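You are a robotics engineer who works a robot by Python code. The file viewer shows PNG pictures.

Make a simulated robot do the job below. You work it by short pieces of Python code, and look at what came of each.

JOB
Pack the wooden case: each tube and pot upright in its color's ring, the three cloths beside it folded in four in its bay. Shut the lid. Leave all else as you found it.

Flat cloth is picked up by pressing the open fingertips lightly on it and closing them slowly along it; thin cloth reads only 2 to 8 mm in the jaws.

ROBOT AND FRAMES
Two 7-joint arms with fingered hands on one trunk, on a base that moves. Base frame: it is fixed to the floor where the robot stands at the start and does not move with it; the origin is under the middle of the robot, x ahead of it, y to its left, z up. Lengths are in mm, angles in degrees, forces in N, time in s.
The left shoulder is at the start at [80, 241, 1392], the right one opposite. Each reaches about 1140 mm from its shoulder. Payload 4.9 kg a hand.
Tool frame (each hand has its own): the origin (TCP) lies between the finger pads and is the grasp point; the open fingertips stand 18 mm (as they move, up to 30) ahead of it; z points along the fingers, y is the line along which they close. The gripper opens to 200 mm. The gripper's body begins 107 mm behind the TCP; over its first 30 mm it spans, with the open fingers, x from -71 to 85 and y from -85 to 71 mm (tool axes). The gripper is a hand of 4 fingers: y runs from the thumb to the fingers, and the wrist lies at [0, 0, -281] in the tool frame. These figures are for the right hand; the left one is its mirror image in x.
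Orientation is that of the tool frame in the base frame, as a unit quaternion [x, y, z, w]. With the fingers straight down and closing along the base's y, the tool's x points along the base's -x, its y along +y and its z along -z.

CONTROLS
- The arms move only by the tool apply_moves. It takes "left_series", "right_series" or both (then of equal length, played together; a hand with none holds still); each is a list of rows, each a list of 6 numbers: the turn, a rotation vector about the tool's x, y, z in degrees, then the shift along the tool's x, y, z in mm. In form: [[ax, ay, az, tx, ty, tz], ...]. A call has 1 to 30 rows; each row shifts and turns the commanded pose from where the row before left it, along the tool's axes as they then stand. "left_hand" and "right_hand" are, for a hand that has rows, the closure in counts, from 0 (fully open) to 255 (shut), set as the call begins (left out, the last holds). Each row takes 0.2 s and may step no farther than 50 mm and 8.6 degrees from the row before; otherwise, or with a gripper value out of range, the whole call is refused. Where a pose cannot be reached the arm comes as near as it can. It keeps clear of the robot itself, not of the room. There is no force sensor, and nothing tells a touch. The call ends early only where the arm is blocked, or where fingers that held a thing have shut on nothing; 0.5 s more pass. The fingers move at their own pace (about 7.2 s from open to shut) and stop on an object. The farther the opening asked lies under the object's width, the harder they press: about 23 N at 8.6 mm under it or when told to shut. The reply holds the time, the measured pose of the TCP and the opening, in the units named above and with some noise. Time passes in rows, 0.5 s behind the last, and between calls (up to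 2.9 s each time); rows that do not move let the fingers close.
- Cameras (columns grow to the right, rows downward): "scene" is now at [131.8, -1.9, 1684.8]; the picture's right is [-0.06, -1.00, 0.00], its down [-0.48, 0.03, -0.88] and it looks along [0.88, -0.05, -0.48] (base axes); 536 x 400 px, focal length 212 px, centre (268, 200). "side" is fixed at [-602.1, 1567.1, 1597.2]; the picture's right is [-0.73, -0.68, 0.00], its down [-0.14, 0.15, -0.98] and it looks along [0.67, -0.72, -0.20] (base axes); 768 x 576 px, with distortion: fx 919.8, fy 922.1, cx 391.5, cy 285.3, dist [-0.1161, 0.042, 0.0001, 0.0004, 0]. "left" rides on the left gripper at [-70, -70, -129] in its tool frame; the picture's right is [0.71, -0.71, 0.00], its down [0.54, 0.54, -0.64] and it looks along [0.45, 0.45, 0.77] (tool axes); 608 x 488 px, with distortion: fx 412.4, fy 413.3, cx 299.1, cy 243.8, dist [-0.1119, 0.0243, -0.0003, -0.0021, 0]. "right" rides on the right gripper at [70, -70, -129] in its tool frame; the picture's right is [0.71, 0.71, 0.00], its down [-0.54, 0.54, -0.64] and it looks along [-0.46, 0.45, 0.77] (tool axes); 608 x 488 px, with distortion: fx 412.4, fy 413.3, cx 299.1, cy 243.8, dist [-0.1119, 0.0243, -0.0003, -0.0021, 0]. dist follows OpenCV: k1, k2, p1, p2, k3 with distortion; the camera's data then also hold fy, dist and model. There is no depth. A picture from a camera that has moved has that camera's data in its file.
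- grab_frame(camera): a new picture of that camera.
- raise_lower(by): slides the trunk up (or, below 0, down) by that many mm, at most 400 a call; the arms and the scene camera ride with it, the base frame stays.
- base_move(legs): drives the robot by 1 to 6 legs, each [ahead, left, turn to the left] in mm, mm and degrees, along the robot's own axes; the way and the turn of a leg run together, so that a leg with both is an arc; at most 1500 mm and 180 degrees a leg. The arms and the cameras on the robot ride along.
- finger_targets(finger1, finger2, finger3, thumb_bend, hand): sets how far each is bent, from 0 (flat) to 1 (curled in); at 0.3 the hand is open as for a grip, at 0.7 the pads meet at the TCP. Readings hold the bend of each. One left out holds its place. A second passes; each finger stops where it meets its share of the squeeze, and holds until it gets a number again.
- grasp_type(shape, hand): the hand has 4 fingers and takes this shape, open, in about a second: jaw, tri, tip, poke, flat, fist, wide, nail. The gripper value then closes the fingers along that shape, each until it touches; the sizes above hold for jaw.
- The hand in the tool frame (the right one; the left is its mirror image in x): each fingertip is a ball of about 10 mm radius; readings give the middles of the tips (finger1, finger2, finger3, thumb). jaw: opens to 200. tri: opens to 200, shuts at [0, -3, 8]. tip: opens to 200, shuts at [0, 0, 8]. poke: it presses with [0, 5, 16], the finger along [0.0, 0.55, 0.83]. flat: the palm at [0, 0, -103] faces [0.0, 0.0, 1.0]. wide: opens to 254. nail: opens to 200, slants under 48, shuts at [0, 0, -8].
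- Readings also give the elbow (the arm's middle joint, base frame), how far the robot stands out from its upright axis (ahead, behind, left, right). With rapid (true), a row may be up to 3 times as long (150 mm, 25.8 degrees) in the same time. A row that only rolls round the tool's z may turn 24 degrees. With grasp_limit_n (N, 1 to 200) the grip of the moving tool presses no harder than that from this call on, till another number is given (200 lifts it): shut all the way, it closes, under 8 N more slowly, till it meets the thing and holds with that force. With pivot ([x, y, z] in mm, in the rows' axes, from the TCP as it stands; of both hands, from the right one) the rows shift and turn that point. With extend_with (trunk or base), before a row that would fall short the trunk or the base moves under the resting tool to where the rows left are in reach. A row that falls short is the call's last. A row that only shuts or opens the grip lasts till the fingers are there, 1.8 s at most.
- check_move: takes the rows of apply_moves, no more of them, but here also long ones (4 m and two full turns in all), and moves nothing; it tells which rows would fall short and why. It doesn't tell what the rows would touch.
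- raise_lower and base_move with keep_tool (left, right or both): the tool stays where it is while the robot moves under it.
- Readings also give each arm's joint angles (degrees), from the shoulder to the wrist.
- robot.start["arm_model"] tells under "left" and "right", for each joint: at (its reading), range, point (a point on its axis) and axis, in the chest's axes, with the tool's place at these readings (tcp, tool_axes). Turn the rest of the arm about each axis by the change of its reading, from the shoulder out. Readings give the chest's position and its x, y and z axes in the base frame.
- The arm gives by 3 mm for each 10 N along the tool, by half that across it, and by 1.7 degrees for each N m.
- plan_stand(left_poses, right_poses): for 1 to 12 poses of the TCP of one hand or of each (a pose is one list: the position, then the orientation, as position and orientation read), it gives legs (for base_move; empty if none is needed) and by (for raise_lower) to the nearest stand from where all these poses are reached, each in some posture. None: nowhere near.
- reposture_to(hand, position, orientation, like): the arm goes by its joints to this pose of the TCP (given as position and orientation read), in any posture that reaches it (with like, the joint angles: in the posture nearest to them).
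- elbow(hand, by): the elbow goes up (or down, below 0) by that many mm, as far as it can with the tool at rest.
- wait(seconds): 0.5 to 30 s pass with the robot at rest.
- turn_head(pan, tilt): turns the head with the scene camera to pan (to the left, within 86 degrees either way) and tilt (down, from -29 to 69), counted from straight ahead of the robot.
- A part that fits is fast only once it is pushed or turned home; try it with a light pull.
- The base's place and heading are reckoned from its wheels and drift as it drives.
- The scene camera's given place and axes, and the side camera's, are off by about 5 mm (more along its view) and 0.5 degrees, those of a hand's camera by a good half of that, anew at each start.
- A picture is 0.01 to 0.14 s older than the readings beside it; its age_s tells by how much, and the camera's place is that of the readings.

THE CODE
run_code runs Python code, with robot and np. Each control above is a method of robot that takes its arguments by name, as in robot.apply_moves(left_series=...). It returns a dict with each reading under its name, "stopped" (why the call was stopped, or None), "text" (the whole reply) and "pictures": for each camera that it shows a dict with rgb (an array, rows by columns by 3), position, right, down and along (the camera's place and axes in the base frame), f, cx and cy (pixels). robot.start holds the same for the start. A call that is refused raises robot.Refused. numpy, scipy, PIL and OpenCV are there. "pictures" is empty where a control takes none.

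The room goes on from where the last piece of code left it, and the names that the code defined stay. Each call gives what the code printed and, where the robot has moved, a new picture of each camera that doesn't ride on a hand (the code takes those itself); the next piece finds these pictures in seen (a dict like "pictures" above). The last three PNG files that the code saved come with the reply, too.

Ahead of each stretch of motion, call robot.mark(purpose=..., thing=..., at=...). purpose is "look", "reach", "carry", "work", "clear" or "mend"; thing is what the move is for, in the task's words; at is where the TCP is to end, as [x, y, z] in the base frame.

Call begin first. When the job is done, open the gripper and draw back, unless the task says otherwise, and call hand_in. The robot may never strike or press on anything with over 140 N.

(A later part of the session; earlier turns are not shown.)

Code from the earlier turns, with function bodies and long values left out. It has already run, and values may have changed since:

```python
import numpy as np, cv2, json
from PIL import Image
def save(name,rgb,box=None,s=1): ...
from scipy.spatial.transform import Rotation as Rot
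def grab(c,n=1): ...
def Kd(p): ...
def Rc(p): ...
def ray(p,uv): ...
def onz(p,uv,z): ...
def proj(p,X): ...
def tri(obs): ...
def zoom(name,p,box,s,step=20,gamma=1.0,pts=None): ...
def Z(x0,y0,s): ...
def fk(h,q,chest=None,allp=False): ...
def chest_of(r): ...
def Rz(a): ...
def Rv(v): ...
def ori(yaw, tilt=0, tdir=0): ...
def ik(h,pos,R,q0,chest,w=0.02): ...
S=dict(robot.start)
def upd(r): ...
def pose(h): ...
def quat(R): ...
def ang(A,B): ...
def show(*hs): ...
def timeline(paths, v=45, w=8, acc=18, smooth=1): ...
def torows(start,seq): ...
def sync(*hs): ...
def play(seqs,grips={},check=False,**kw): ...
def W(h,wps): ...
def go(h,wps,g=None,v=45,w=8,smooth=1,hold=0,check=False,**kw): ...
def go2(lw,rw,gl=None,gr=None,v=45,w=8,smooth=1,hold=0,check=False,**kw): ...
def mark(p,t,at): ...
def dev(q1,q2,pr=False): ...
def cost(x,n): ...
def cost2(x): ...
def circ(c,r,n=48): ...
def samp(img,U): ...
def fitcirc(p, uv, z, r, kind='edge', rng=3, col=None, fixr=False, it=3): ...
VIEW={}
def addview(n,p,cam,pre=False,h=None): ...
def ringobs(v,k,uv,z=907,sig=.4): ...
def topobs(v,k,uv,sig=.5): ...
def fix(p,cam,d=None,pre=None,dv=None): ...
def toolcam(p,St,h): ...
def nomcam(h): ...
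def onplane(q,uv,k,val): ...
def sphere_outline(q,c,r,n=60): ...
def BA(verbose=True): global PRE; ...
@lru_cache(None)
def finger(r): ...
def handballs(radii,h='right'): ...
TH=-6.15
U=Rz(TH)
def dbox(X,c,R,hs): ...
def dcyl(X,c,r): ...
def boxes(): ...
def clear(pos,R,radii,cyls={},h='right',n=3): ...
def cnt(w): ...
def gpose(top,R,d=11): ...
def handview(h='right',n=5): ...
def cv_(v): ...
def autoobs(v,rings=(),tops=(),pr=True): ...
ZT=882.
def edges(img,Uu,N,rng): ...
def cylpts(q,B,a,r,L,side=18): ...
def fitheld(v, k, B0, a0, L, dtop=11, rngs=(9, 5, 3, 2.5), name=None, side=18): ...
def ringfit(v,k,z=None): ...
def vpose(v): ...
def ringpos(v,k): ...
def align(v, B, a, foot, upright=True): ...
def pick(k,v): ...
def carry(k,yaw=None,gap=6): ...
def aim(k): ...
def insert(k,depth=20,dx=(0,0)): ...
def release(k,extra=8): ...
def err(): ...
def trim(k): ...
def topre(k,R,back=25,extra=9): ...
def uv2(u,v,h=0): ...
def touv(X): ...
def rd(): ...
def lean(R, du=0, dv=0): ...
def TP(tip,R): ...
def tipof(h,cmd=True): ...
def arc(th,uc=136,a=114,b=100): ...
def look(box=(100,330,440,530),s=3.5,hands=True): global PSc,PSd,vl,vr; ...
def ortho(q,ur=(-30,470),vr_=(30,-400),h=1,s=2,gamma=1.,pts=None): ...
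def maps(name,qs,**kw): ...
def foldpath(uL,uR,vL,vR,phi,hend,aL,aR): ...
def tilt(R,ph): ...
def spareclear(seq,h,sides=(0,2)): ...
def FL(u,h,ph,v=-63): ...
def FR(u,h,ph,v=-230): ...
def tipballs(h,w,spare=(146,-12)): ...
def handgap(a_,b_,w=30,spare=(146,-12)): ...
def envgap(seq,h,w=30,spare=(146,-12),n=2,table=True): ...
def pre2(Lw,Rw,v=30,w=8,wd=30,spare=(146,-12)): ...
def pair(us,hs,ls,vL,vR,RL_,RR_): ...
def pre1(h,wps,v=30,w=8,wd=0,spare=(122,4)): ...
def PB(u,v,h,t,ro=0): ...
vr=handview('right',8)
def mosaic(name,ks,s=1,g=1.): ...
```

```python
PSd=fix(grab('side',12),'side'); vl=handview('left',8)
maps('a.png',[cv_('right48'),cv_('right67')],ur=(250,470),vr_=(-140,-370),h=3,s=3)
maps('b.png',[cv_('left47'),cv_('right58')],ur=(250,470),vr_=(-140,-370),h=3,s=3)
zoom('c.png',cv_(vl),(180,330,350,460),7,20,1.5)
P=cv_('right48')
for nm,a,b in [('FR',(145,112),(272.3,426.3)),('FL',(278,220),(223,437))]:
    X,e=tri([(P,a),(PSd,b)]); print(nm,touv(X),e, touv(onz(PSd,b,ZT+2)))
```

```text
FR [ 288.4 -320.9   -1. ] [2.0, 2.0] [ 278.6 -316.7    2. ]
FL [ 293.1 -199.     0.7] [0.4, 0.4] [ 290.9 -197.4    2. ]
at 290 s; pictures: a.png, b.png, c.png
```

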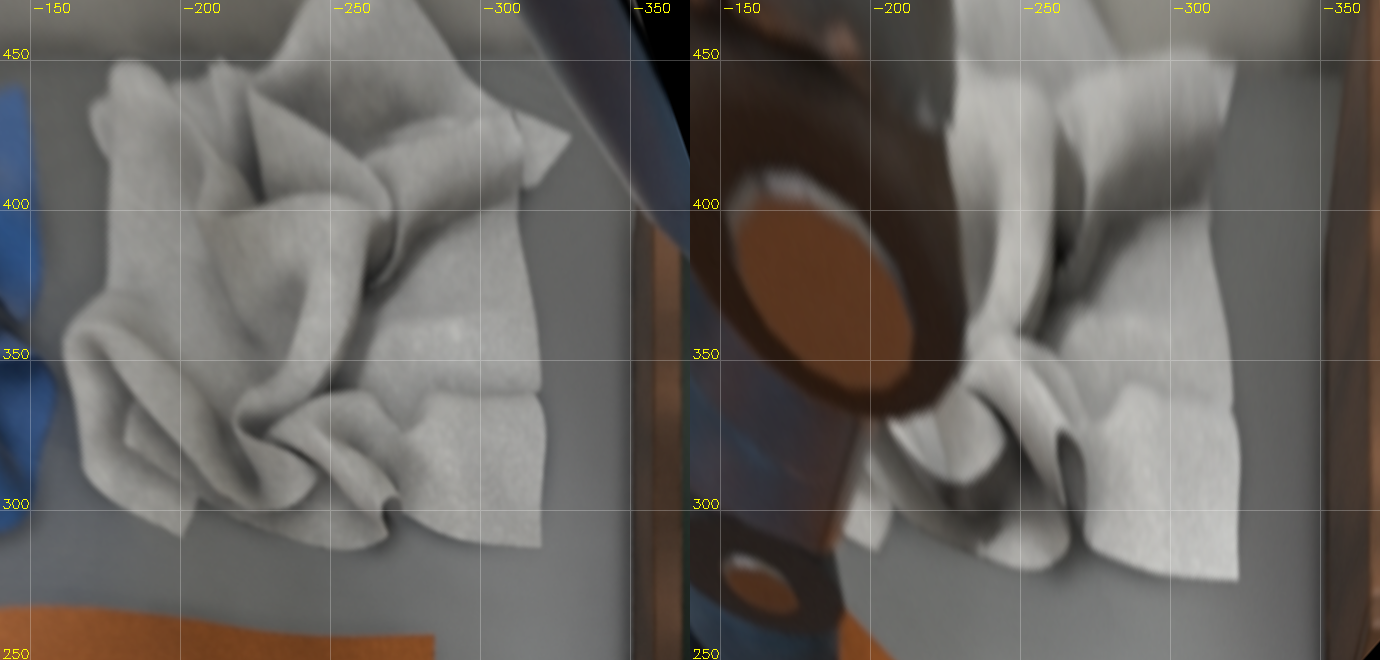

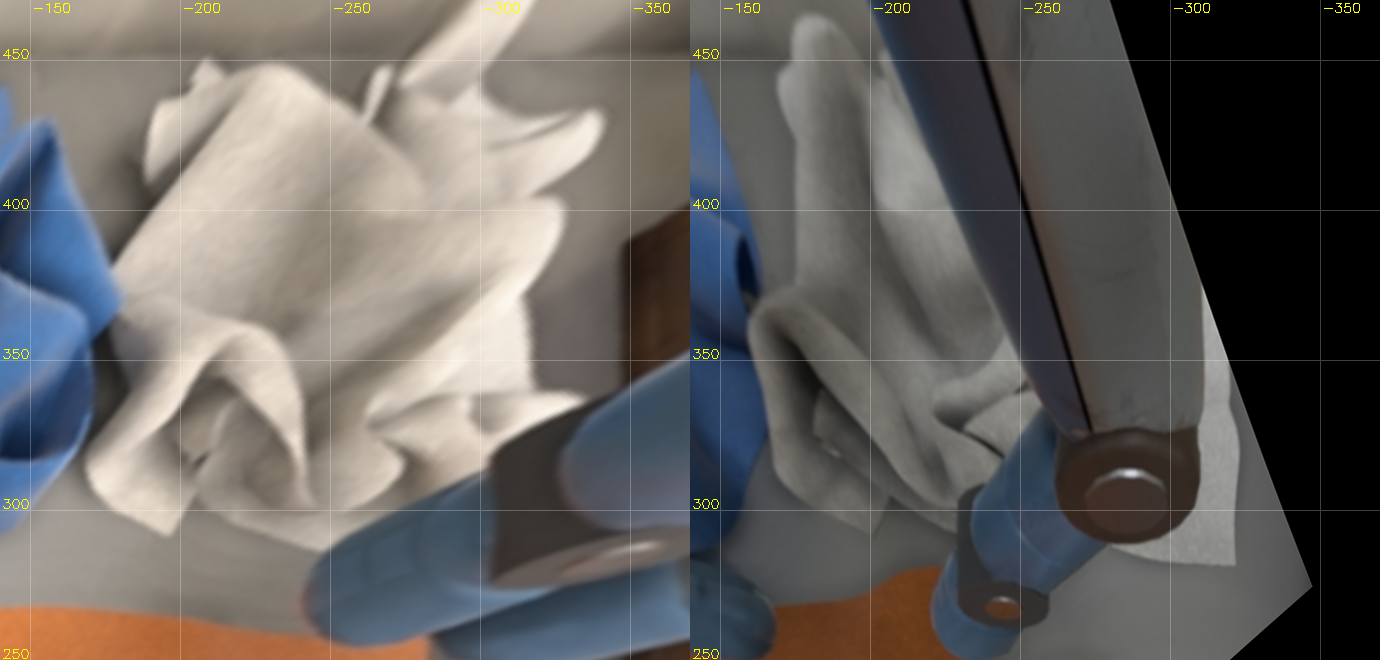

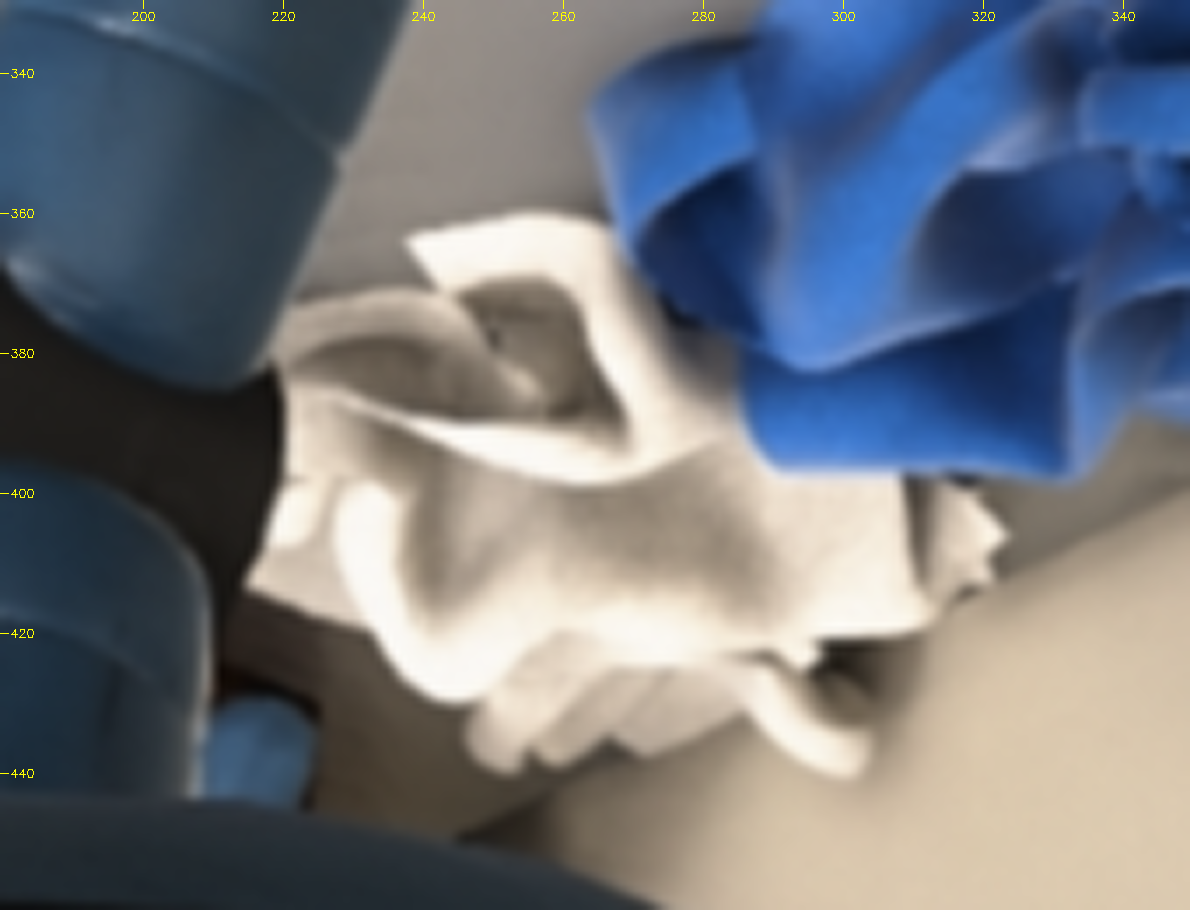

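```python
def enh(p,box,s,lo=None,hi=None):
    x0,y0,x1,y1=box; a=np.asarray(p['rgb'],float)[y0:y1,x0:x1]
    lo=np.percentile(a,1) if lo is None else lo; hi=np.percentile(a,99.5) if hi is None else hi
    q=dict(p); q['rgb']=np.clip((np.asarray(p['rgb'],float)-lo)/(hi-lo)*255,0,255); return q
b=(170,190,340,370); zoom('a.png',enh(cv_('right52'),b,1),b,6,20,.8)
b=(170,140,310,310); zoom('b.png',enh(cv_('right48'),b,1),b,6,20,.8)
b=(195,405,280,445); zoom('c.png',enh(PSd,b,1),b,14,10,1.)
```

```text
at 290 s; pictures: a.png, b.png, c.png
```

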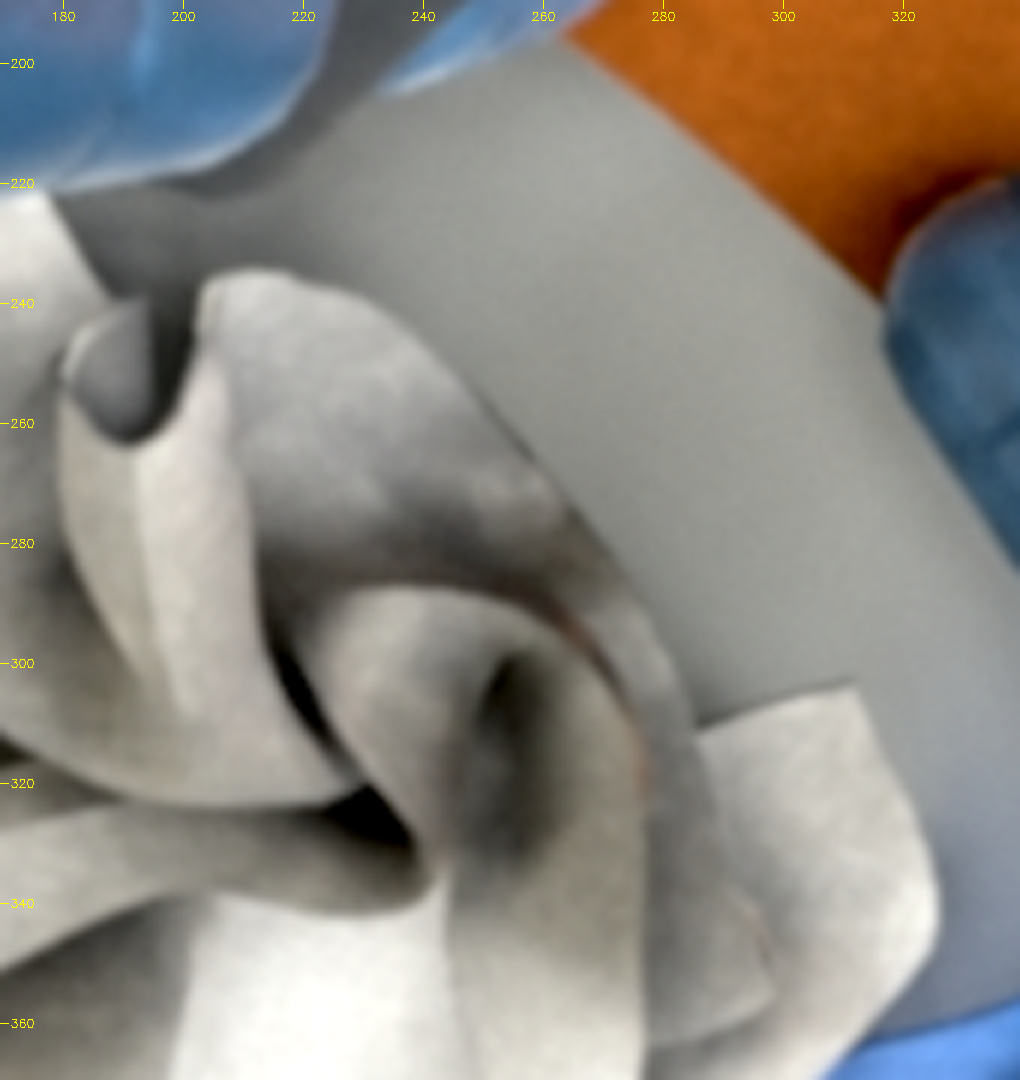

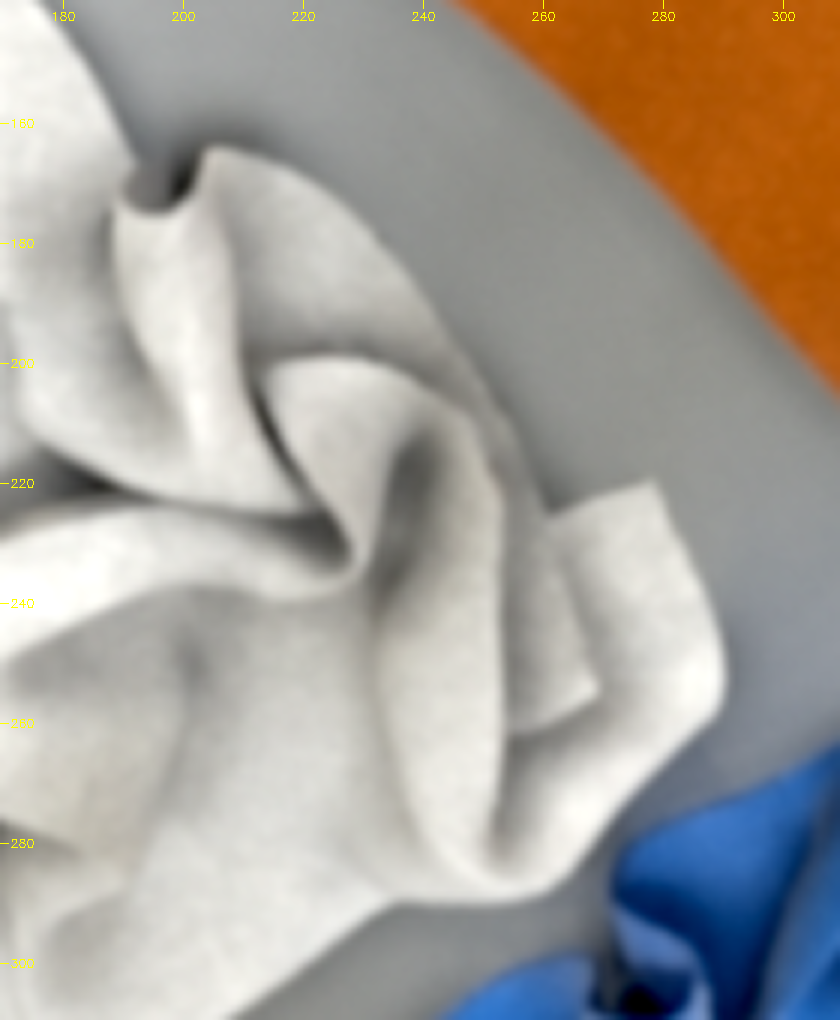

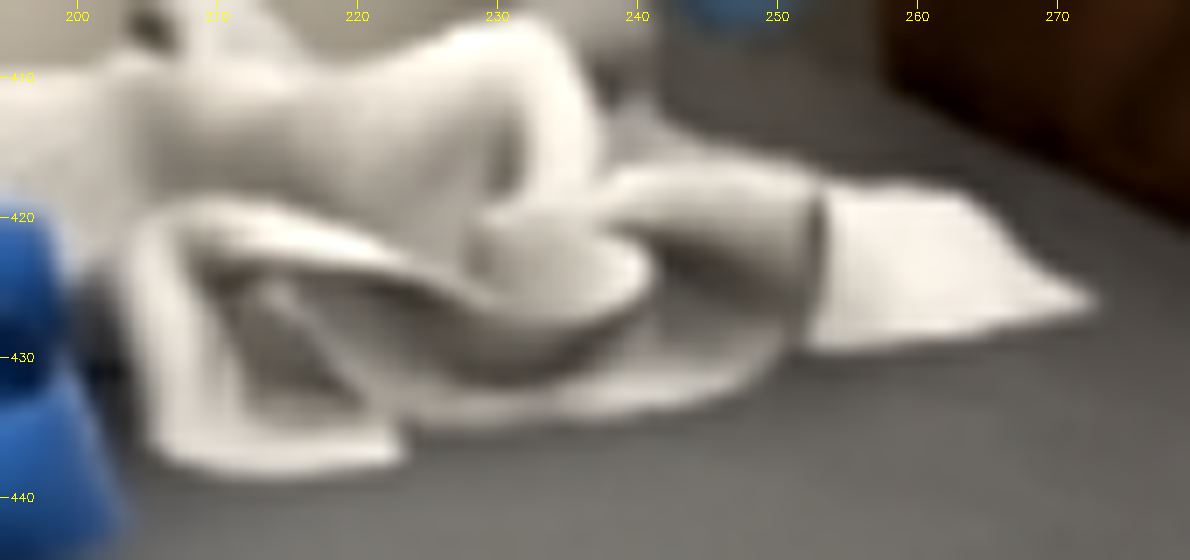

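```python
for w_,vc,dv,yw in [(16,-297,0,0),(16,-297,3,0),(0,-303,0,0),(0,-303,8,0),(27,-292,0,0),(42,-283,0,0),(16,-297,0,20),(16,-297,0,-20)]:
    print(w_,vc,dv,yw,envgap([TP(uv2(291,vc,9),lean(ori(TH+yw),0,dv))],'right',w_,(146,-12),3,False))
maps('a.png',[cv_('left47'),cv_(vl)],ur=(250,470),vr_=(30,-200),h=3,s=3)
maps('b.png',[cv_('right48'),cv_('left60')],ur=(250,470),vr_=(30,-200),h=3,s=3,gamma=.8)
b=(230,250,440,420); zoom('c.png',enh(cv_(vl),b,1),b,5,20,1.)
print(S['right_fingertips'],S['left_fingertips'])
```

```text
16 -297 0 0 [('left', -5.6), ('wall', 13.7), ('lidL', 44.9)]
16 -297 3 0 [('left', -2.2), ('wall', 13.7), ('lidbot', 47.0)]
0 -303 0 0 [('left', -3.4), ('wall', 13.7), ('lidbot', 38.9)]
0 -303 8 0 [('left', 4.8), ('wall', 13.7), ('lidL', 44.0)]
27 -292 0 0 [('left', -5.6), ('wall', 13.7), ('lidbot', 49.9)]
42 -283 0 0 [('left', -3.1), ('wall', 13.7), ('lidL', 58.9)]
16 -297 0 20 [('left', -2.8), ('front', 19.0), ('wall', 22.5)]
16 -297 0 -20 [('left', -2.8), ('lidL', 0.9), ('lidbot', 0.9)]
[[146.8, -0.4, -12.8], [0.3, 23.1, 7.1], [-136.9, 0.0, -5.6], [0.9, -22.6, 7.4]] [[-146.1, 0.4, -13.9], [0.1, 22.8, 8.0], [145.1, 0.5, -13.2], [0.2, -22.8, 7.3]]
at 290 s; pictures: a.png, b.png, c.png
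```

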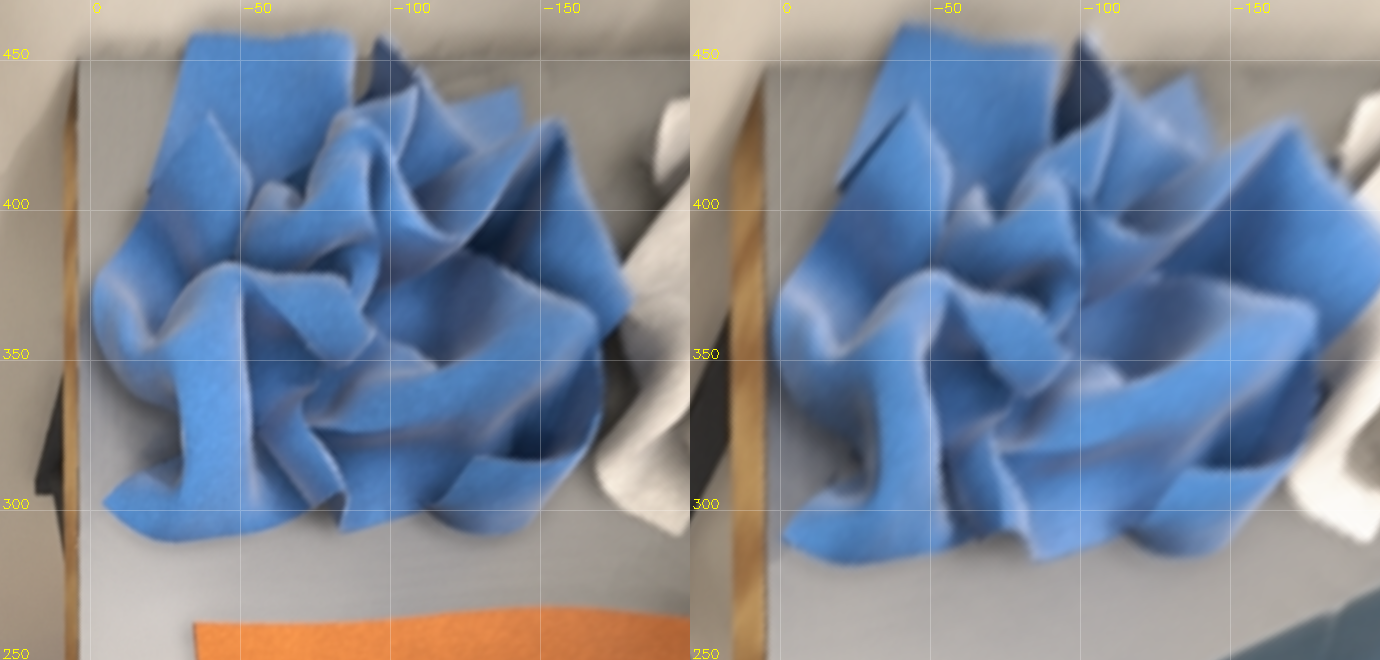

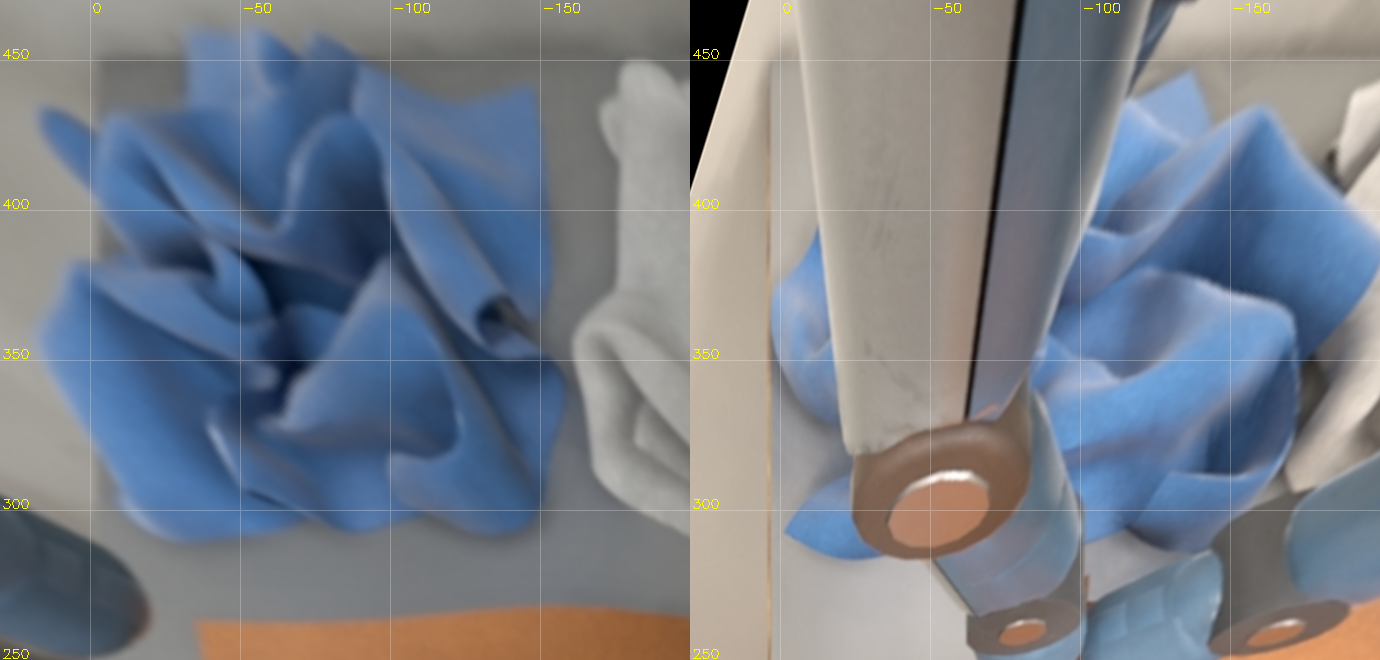

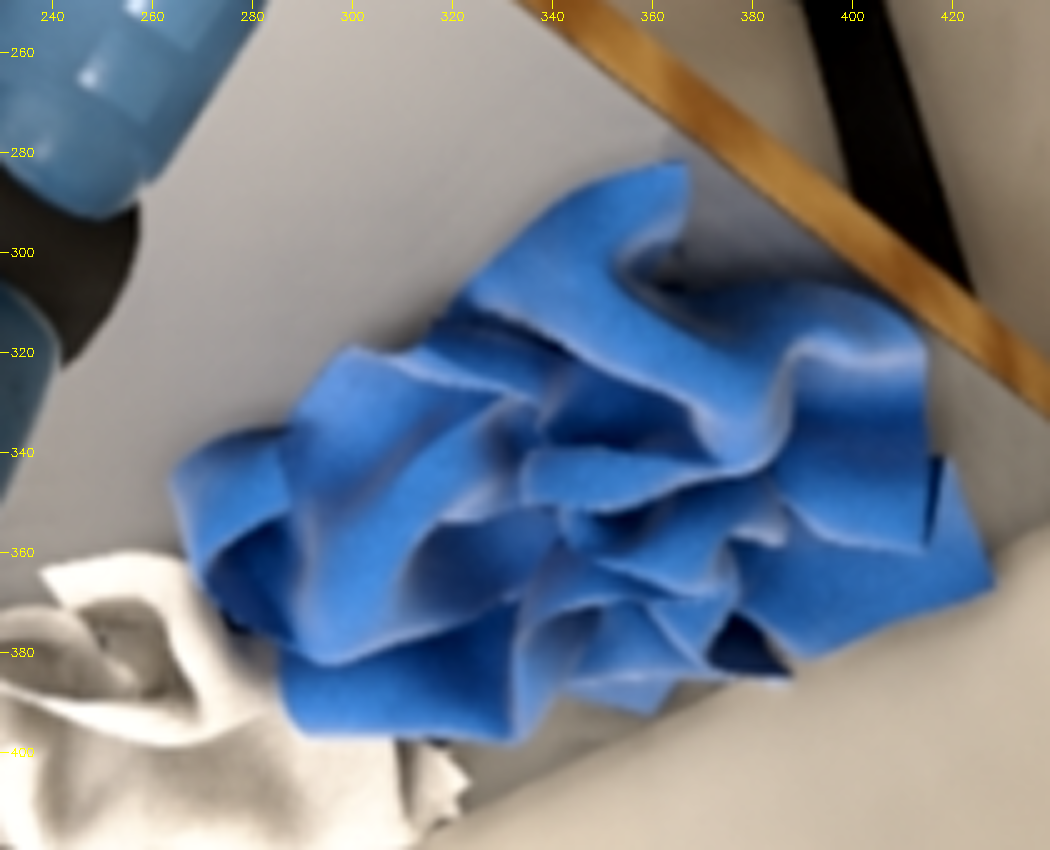

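```python
def FP(tip,R,w,which):   # pose that puts one fingertip's middle (which: +1 finger2, -1 thumb) at tip
    return (np.array(tip,float)-R@np.array([0,which*(w/2+9.3),7.4]),R)
def leant(R,ax,ay=0): return R@Rv([ax,ay,0])
Rs=ori(TH+30)
for ay in (-4,0,4):
  for ax in (-3,0,3):
    R=leant(Rs,ax,ay); p,_=FP(uv2(288,-303,9),R,27,-1)
    T=np.array([[146,0,-13],[0,23,7.4],[-146,0,-13],[0,-23,7.4]]); print(ax,ay,[touv(p+R@t).round(0).tolist() for t in T],envgap([(p,R)],'right',27,(146,-12),2,False))
```

```text
-3 -4 [[150.0, -358.0, 20.0], [265.0, -263.0, 11.0], [402.0, -212.0, 41.0], [288.0, -303.0, 9.0]] [('left', 4.6), ('front', 17.8)]
0 -4 [[149.0, -357.0, 19.0], [265.0, -263.0, 9.0], [401.0, -211.0, 40.0], [288.0, -303.0, 9.0]] [('left', 7.4), ('front', 19.6)]
3 -4 [[149.0, -356.0, 18.0], [265.0, -263.0, 7.0], [401.0, -210.0, 38.0], [288.0, -303.0, 9.0]] [('left', 10.1), ('front', 21.4)]
-3 0 [[151.0, -357.0, 31.0], [265.0, -263.0, 11.0], [404.0, -211.0, 31.0], [288.0, -303.0, 9.0]] [('left', 6.1), ('front', 19.8)]
0 0 [[150.0, -356.0, 29.0], [265.0, -263.0, 9.0], [403.0, -210.0, 29.0], [288.0, -303.0, 9.0]] [('left', 9.0), ('front', 21.3)]
3 0 [[150.0, -355.0, 28.0], [265.0, -263.0, 7.0], [403.0, -209.0, 28.0], [288.0, -303.0, 9.0]] [('left', 11.7), ('front', 22.9)]
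-3 4 [[152.0, -357.0, 41.0], [265.0, -263.0, 11.0], [404.0, -210.0, 20.0], [288.0, -303.0, 9.0]] [('left', 7.5), ('front', 21.6)]
0 4 [[152.0, -355.0, 40.0], [265.0, -263.0, 9.0], [404.0, -210.0, 19.0], [288.0, -303.0, 9.0]] [('left', 10.5), ('front', 22.9)]
3 4 [[151.0, -354.0, 38.0], [265.0, -263.0, 7.0], [404.0, -209.0, 18.0], [288.0, -303.0, 9.0]] [('left', 13.2), ('front', 24.3)]
at 290 s; pictures: none, as the robot has not moved
```

```python
sync()
Rs=leant(ori(TH+30),-2,-4)
way=[PB(325,-432,105,6,10),TP(uv2(262,-385,135),ori(TH-62)),TP(uv2(225,-325,120),ori(TH-12)),FP(uv2(262,-300,75),Rs,27,-1),FP(uv2(284,-302,42),Rs,27,-1)]
ok,c=pre1('right',way,v=35,w=8,wd=27,spare=(146,-12))
if ok and c>4:
    mark('reach','white cloth',way[-1][0]); r=go('right',way,v=35,w=8)
    rd(); look((150,330,370,470),5); maps('a.png',[cv_(vr)],ur=(220,470),vr_=(-140,-390),h=2,s=3)
```

```text
19 hands 259.5 [('left', 22.0), ('lidL', 24.2), ('lidtop', 28.2)] ['every row is in reach']
left uv [110.8  89.2 158.2] dz 0.0 w 27.3 tips [ 0.1 22.8  8. ] [  0.2 -22.8   7.3] low [140.2 140.9] t 294.2
right uv [ 272.9 -282.7   50.5] dz 0.3 w 27.3 tips [ 0.3 23.1  7.1] [  0.9 -22.6   7.4] low [34.2 32.3] t 294.2
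at 294 s; pictures: scene, side, b.png, c.png, a.png
```

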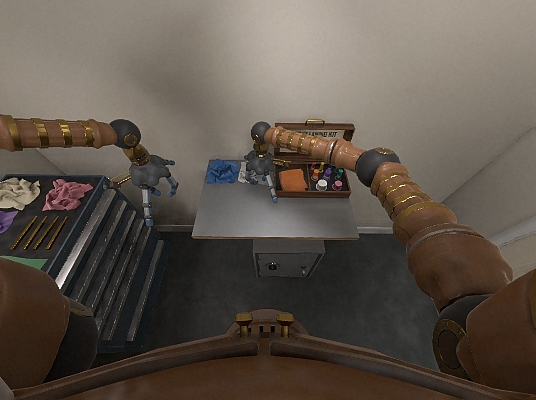

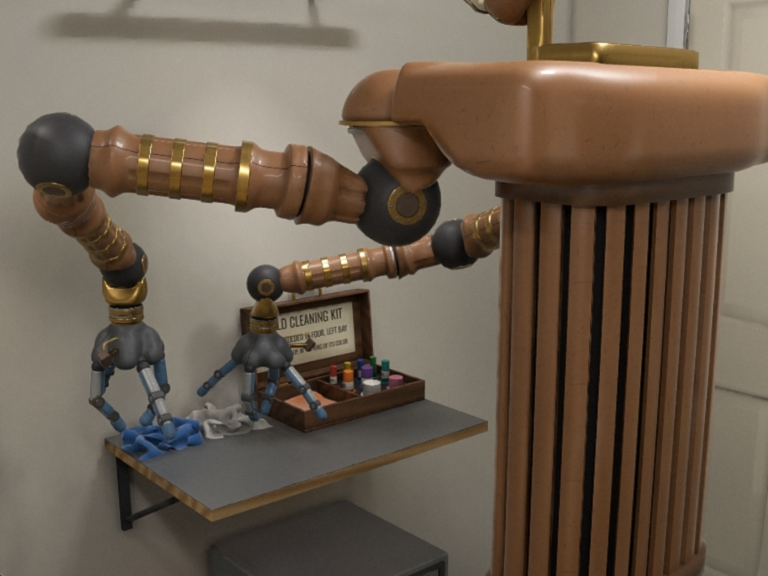

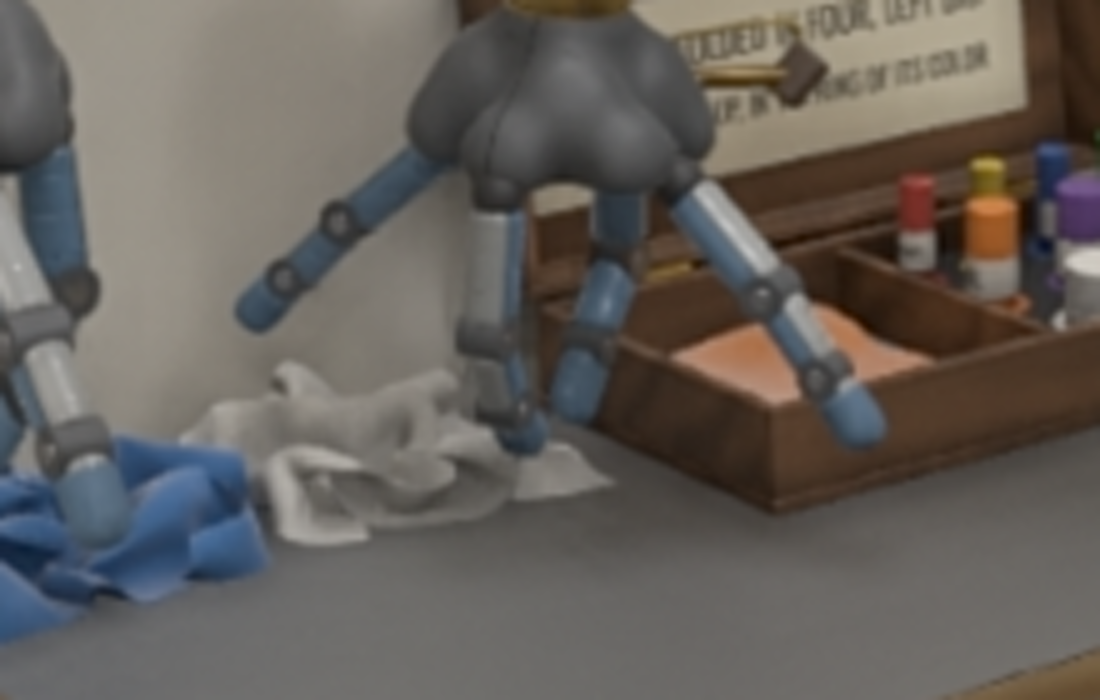

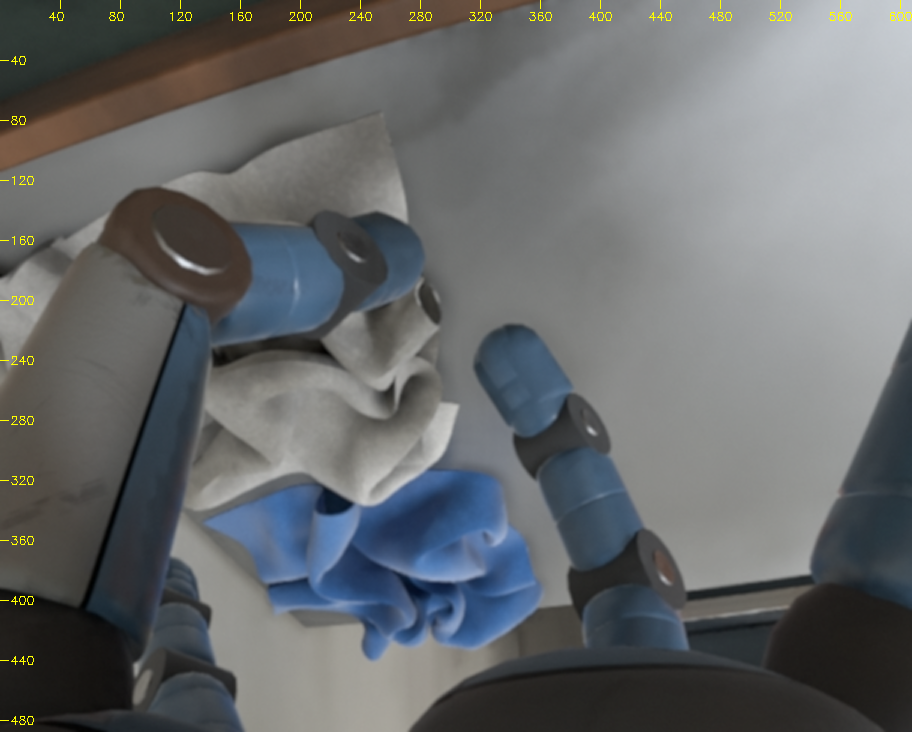

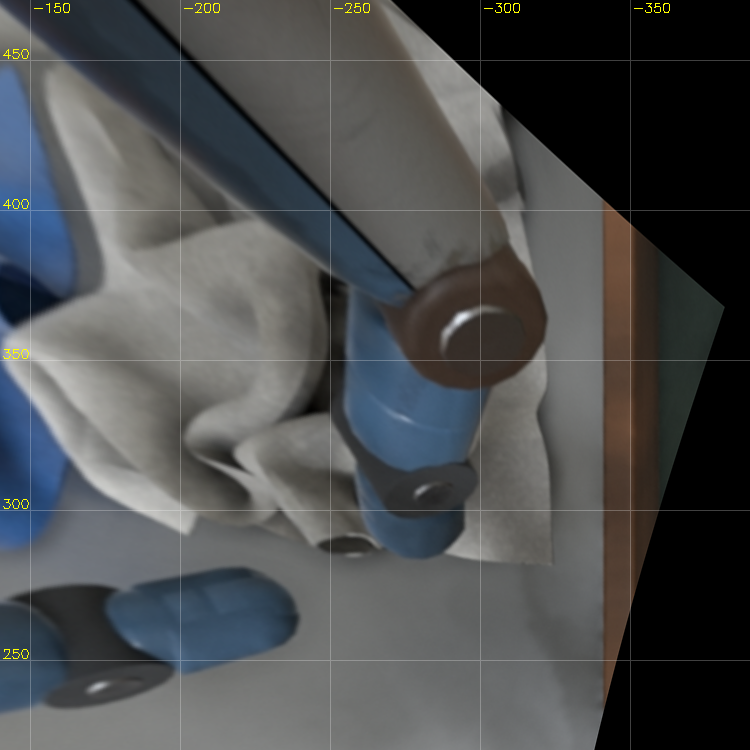

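```python
def RS(y,ax=-2,ay=-4): return leant(ori(TH+y),ax,ay)
dn=[FP(uv2(293,-303,20),RS(30),27,-1),FP(uv2(293,-303,8.3),RS(30),27,-1)]
ok,c=pre1('right',dn,v=[14,6],w=8,wd=27,spare=(146,-12)); print(envgap(dn,'right',27,(146,-12),2,False))
mark('reach','white cloth',dn[-1][0]); r=go('right',dn,v=[14,6]); rd()
if not r['stopped']:
    sl=[FP(uv2(240,-302,8.3),RS(24),27,-1),FP(uv2(165,-303,8.6),RS(10),27,-1)]
    print(envgap(timeline([W('right',sl)],16,8)[0],'right',27,(146,-12),2,False))
    mark('work','white cloth',sl[-1][0]); r=go('right',sl,v=16); rd()
look((150,330,370,500),5); maps('a.png',[cv_(vr),cv_(vl)],ur=(100,470),vr_=(-110,-390),h=2,s=2.2)
```

```text
5 hands 272.2 [('shelf', -1.3), ('left', 5.2), ('front', 13.9)] ['every row is in reach']
[('left', 5.2), ('front', 13.9)]
left uv [110.5  89.2 158.3] dz 0.1 w 27.3 tips [ 0.1 22.8  8. ] [  0.2 -22.8   7.3] low [140.3 141. ] t 295.6
right uv [ 282.2 -284.7   18.2] dz 1.7 w 26.5 tips [ 0.3 23.1  7.1] [  0.1 -21.6   7.7] low [ 1.8 -0.1] t 295.6
[('left', 3.4), ('front', 3.6)]
left uv [110.7  89.1 158.3] dz 0.1 w 27.3 tips [ 0.1 22.8  8. ] [  0.2 -22.8   7.3] low [140.3 141. ] t 297.8
right uv [ 162.  -281.5   18.2] dz 1.4 w 27.3 tips [ 0.3 23.1  7.1] [  0.3 -24.    7.7] low [ 1.8 -0.2] t 297.8
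at 298 s; pictures: scene, side, b.png, c.png, a.png
```

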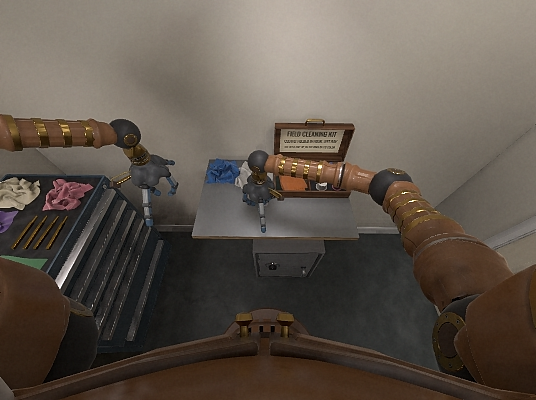

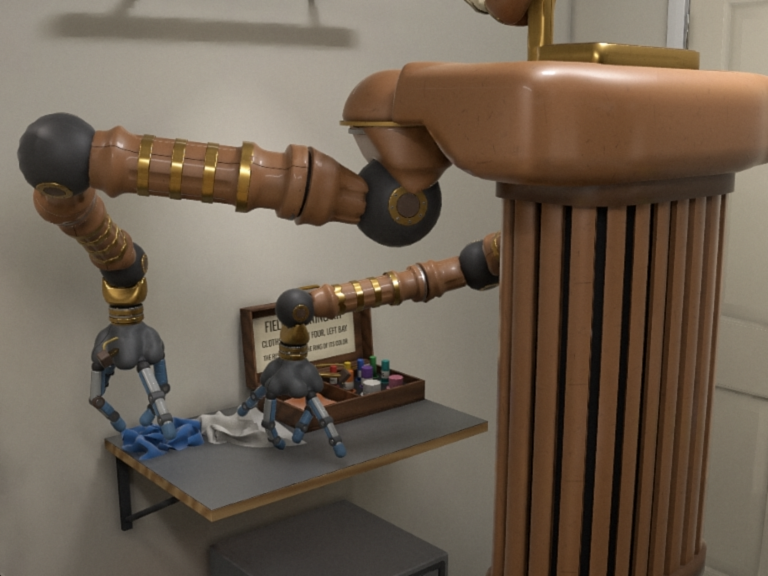

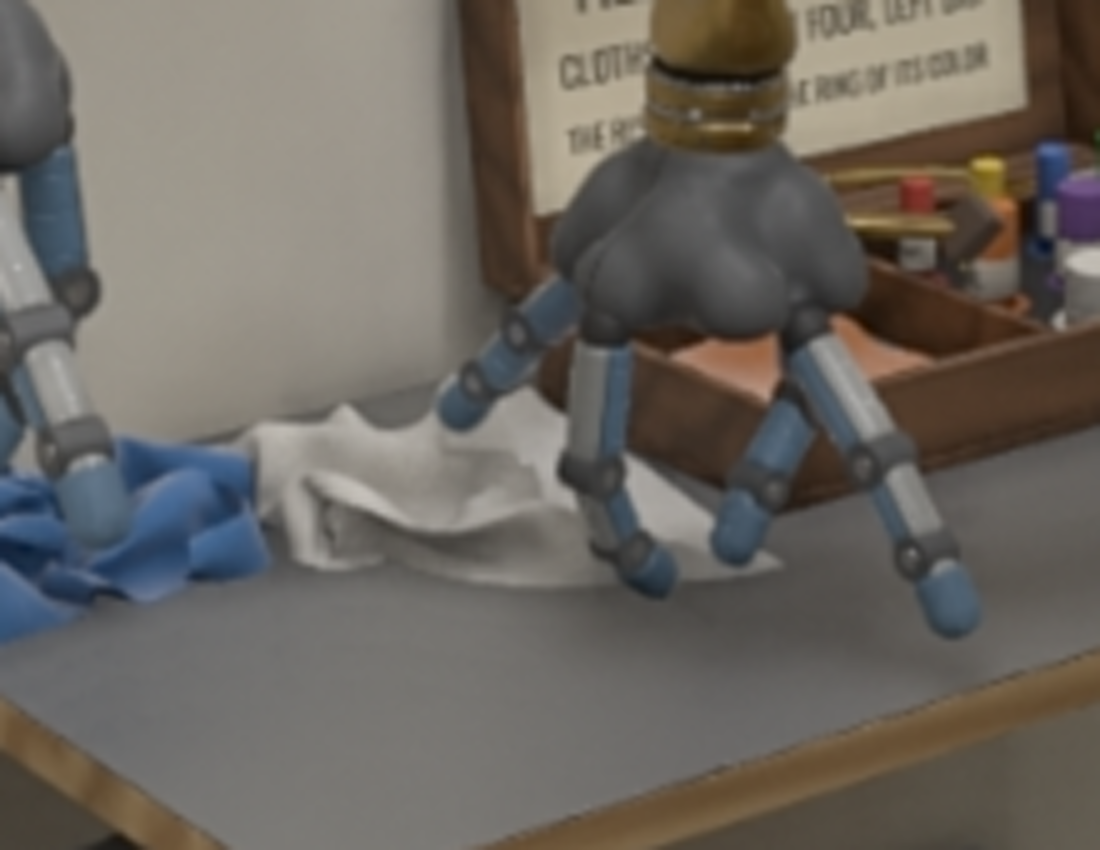

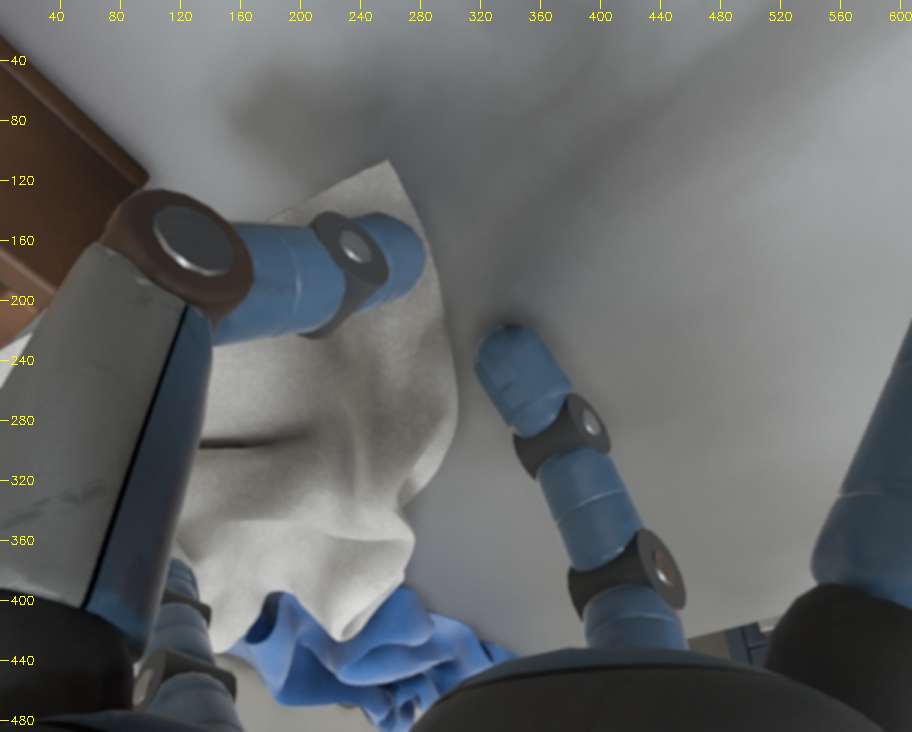

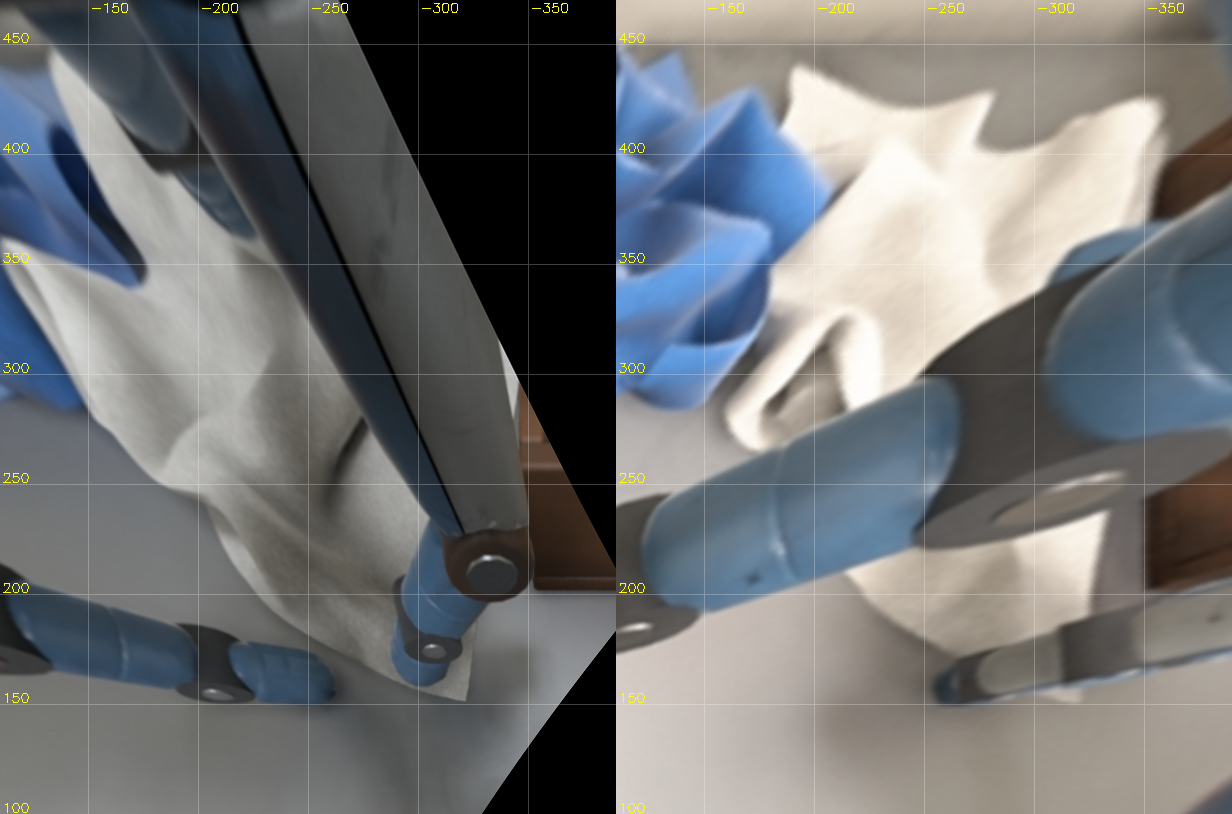

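```python
PSd=fix(grab('side',14),'side'); PSc=fix(grab('scene',14),'scene')
b=(190,405,290,455); zoom('a.png',enh(PSd,b,1),b,12,10,1.)
b=(170,320,330,440); zoom('b.png',enh(cv_(vl),b,1),b,7,20,1.5)
b=(225,150,285,205); zoom('c.png',enh(PSc,b,1),b,14,10,1.)
for px in [(227,442.6),(215,444),(208.5,439),(216,428)]: print(px,touv(onz(PSd,px,ZT+2)))
```

```text
(227, 442.6) [ 256.7 -186.9    2. ]
(215, 444) [ 265.8 -162.9    2. ]
(208.5, 439) [ 300.4 -167.     2. ]
(216, 428) [ 349.3 -214.1    2. ]
at 298 s; pictures: a.png, b.png, c.png
```

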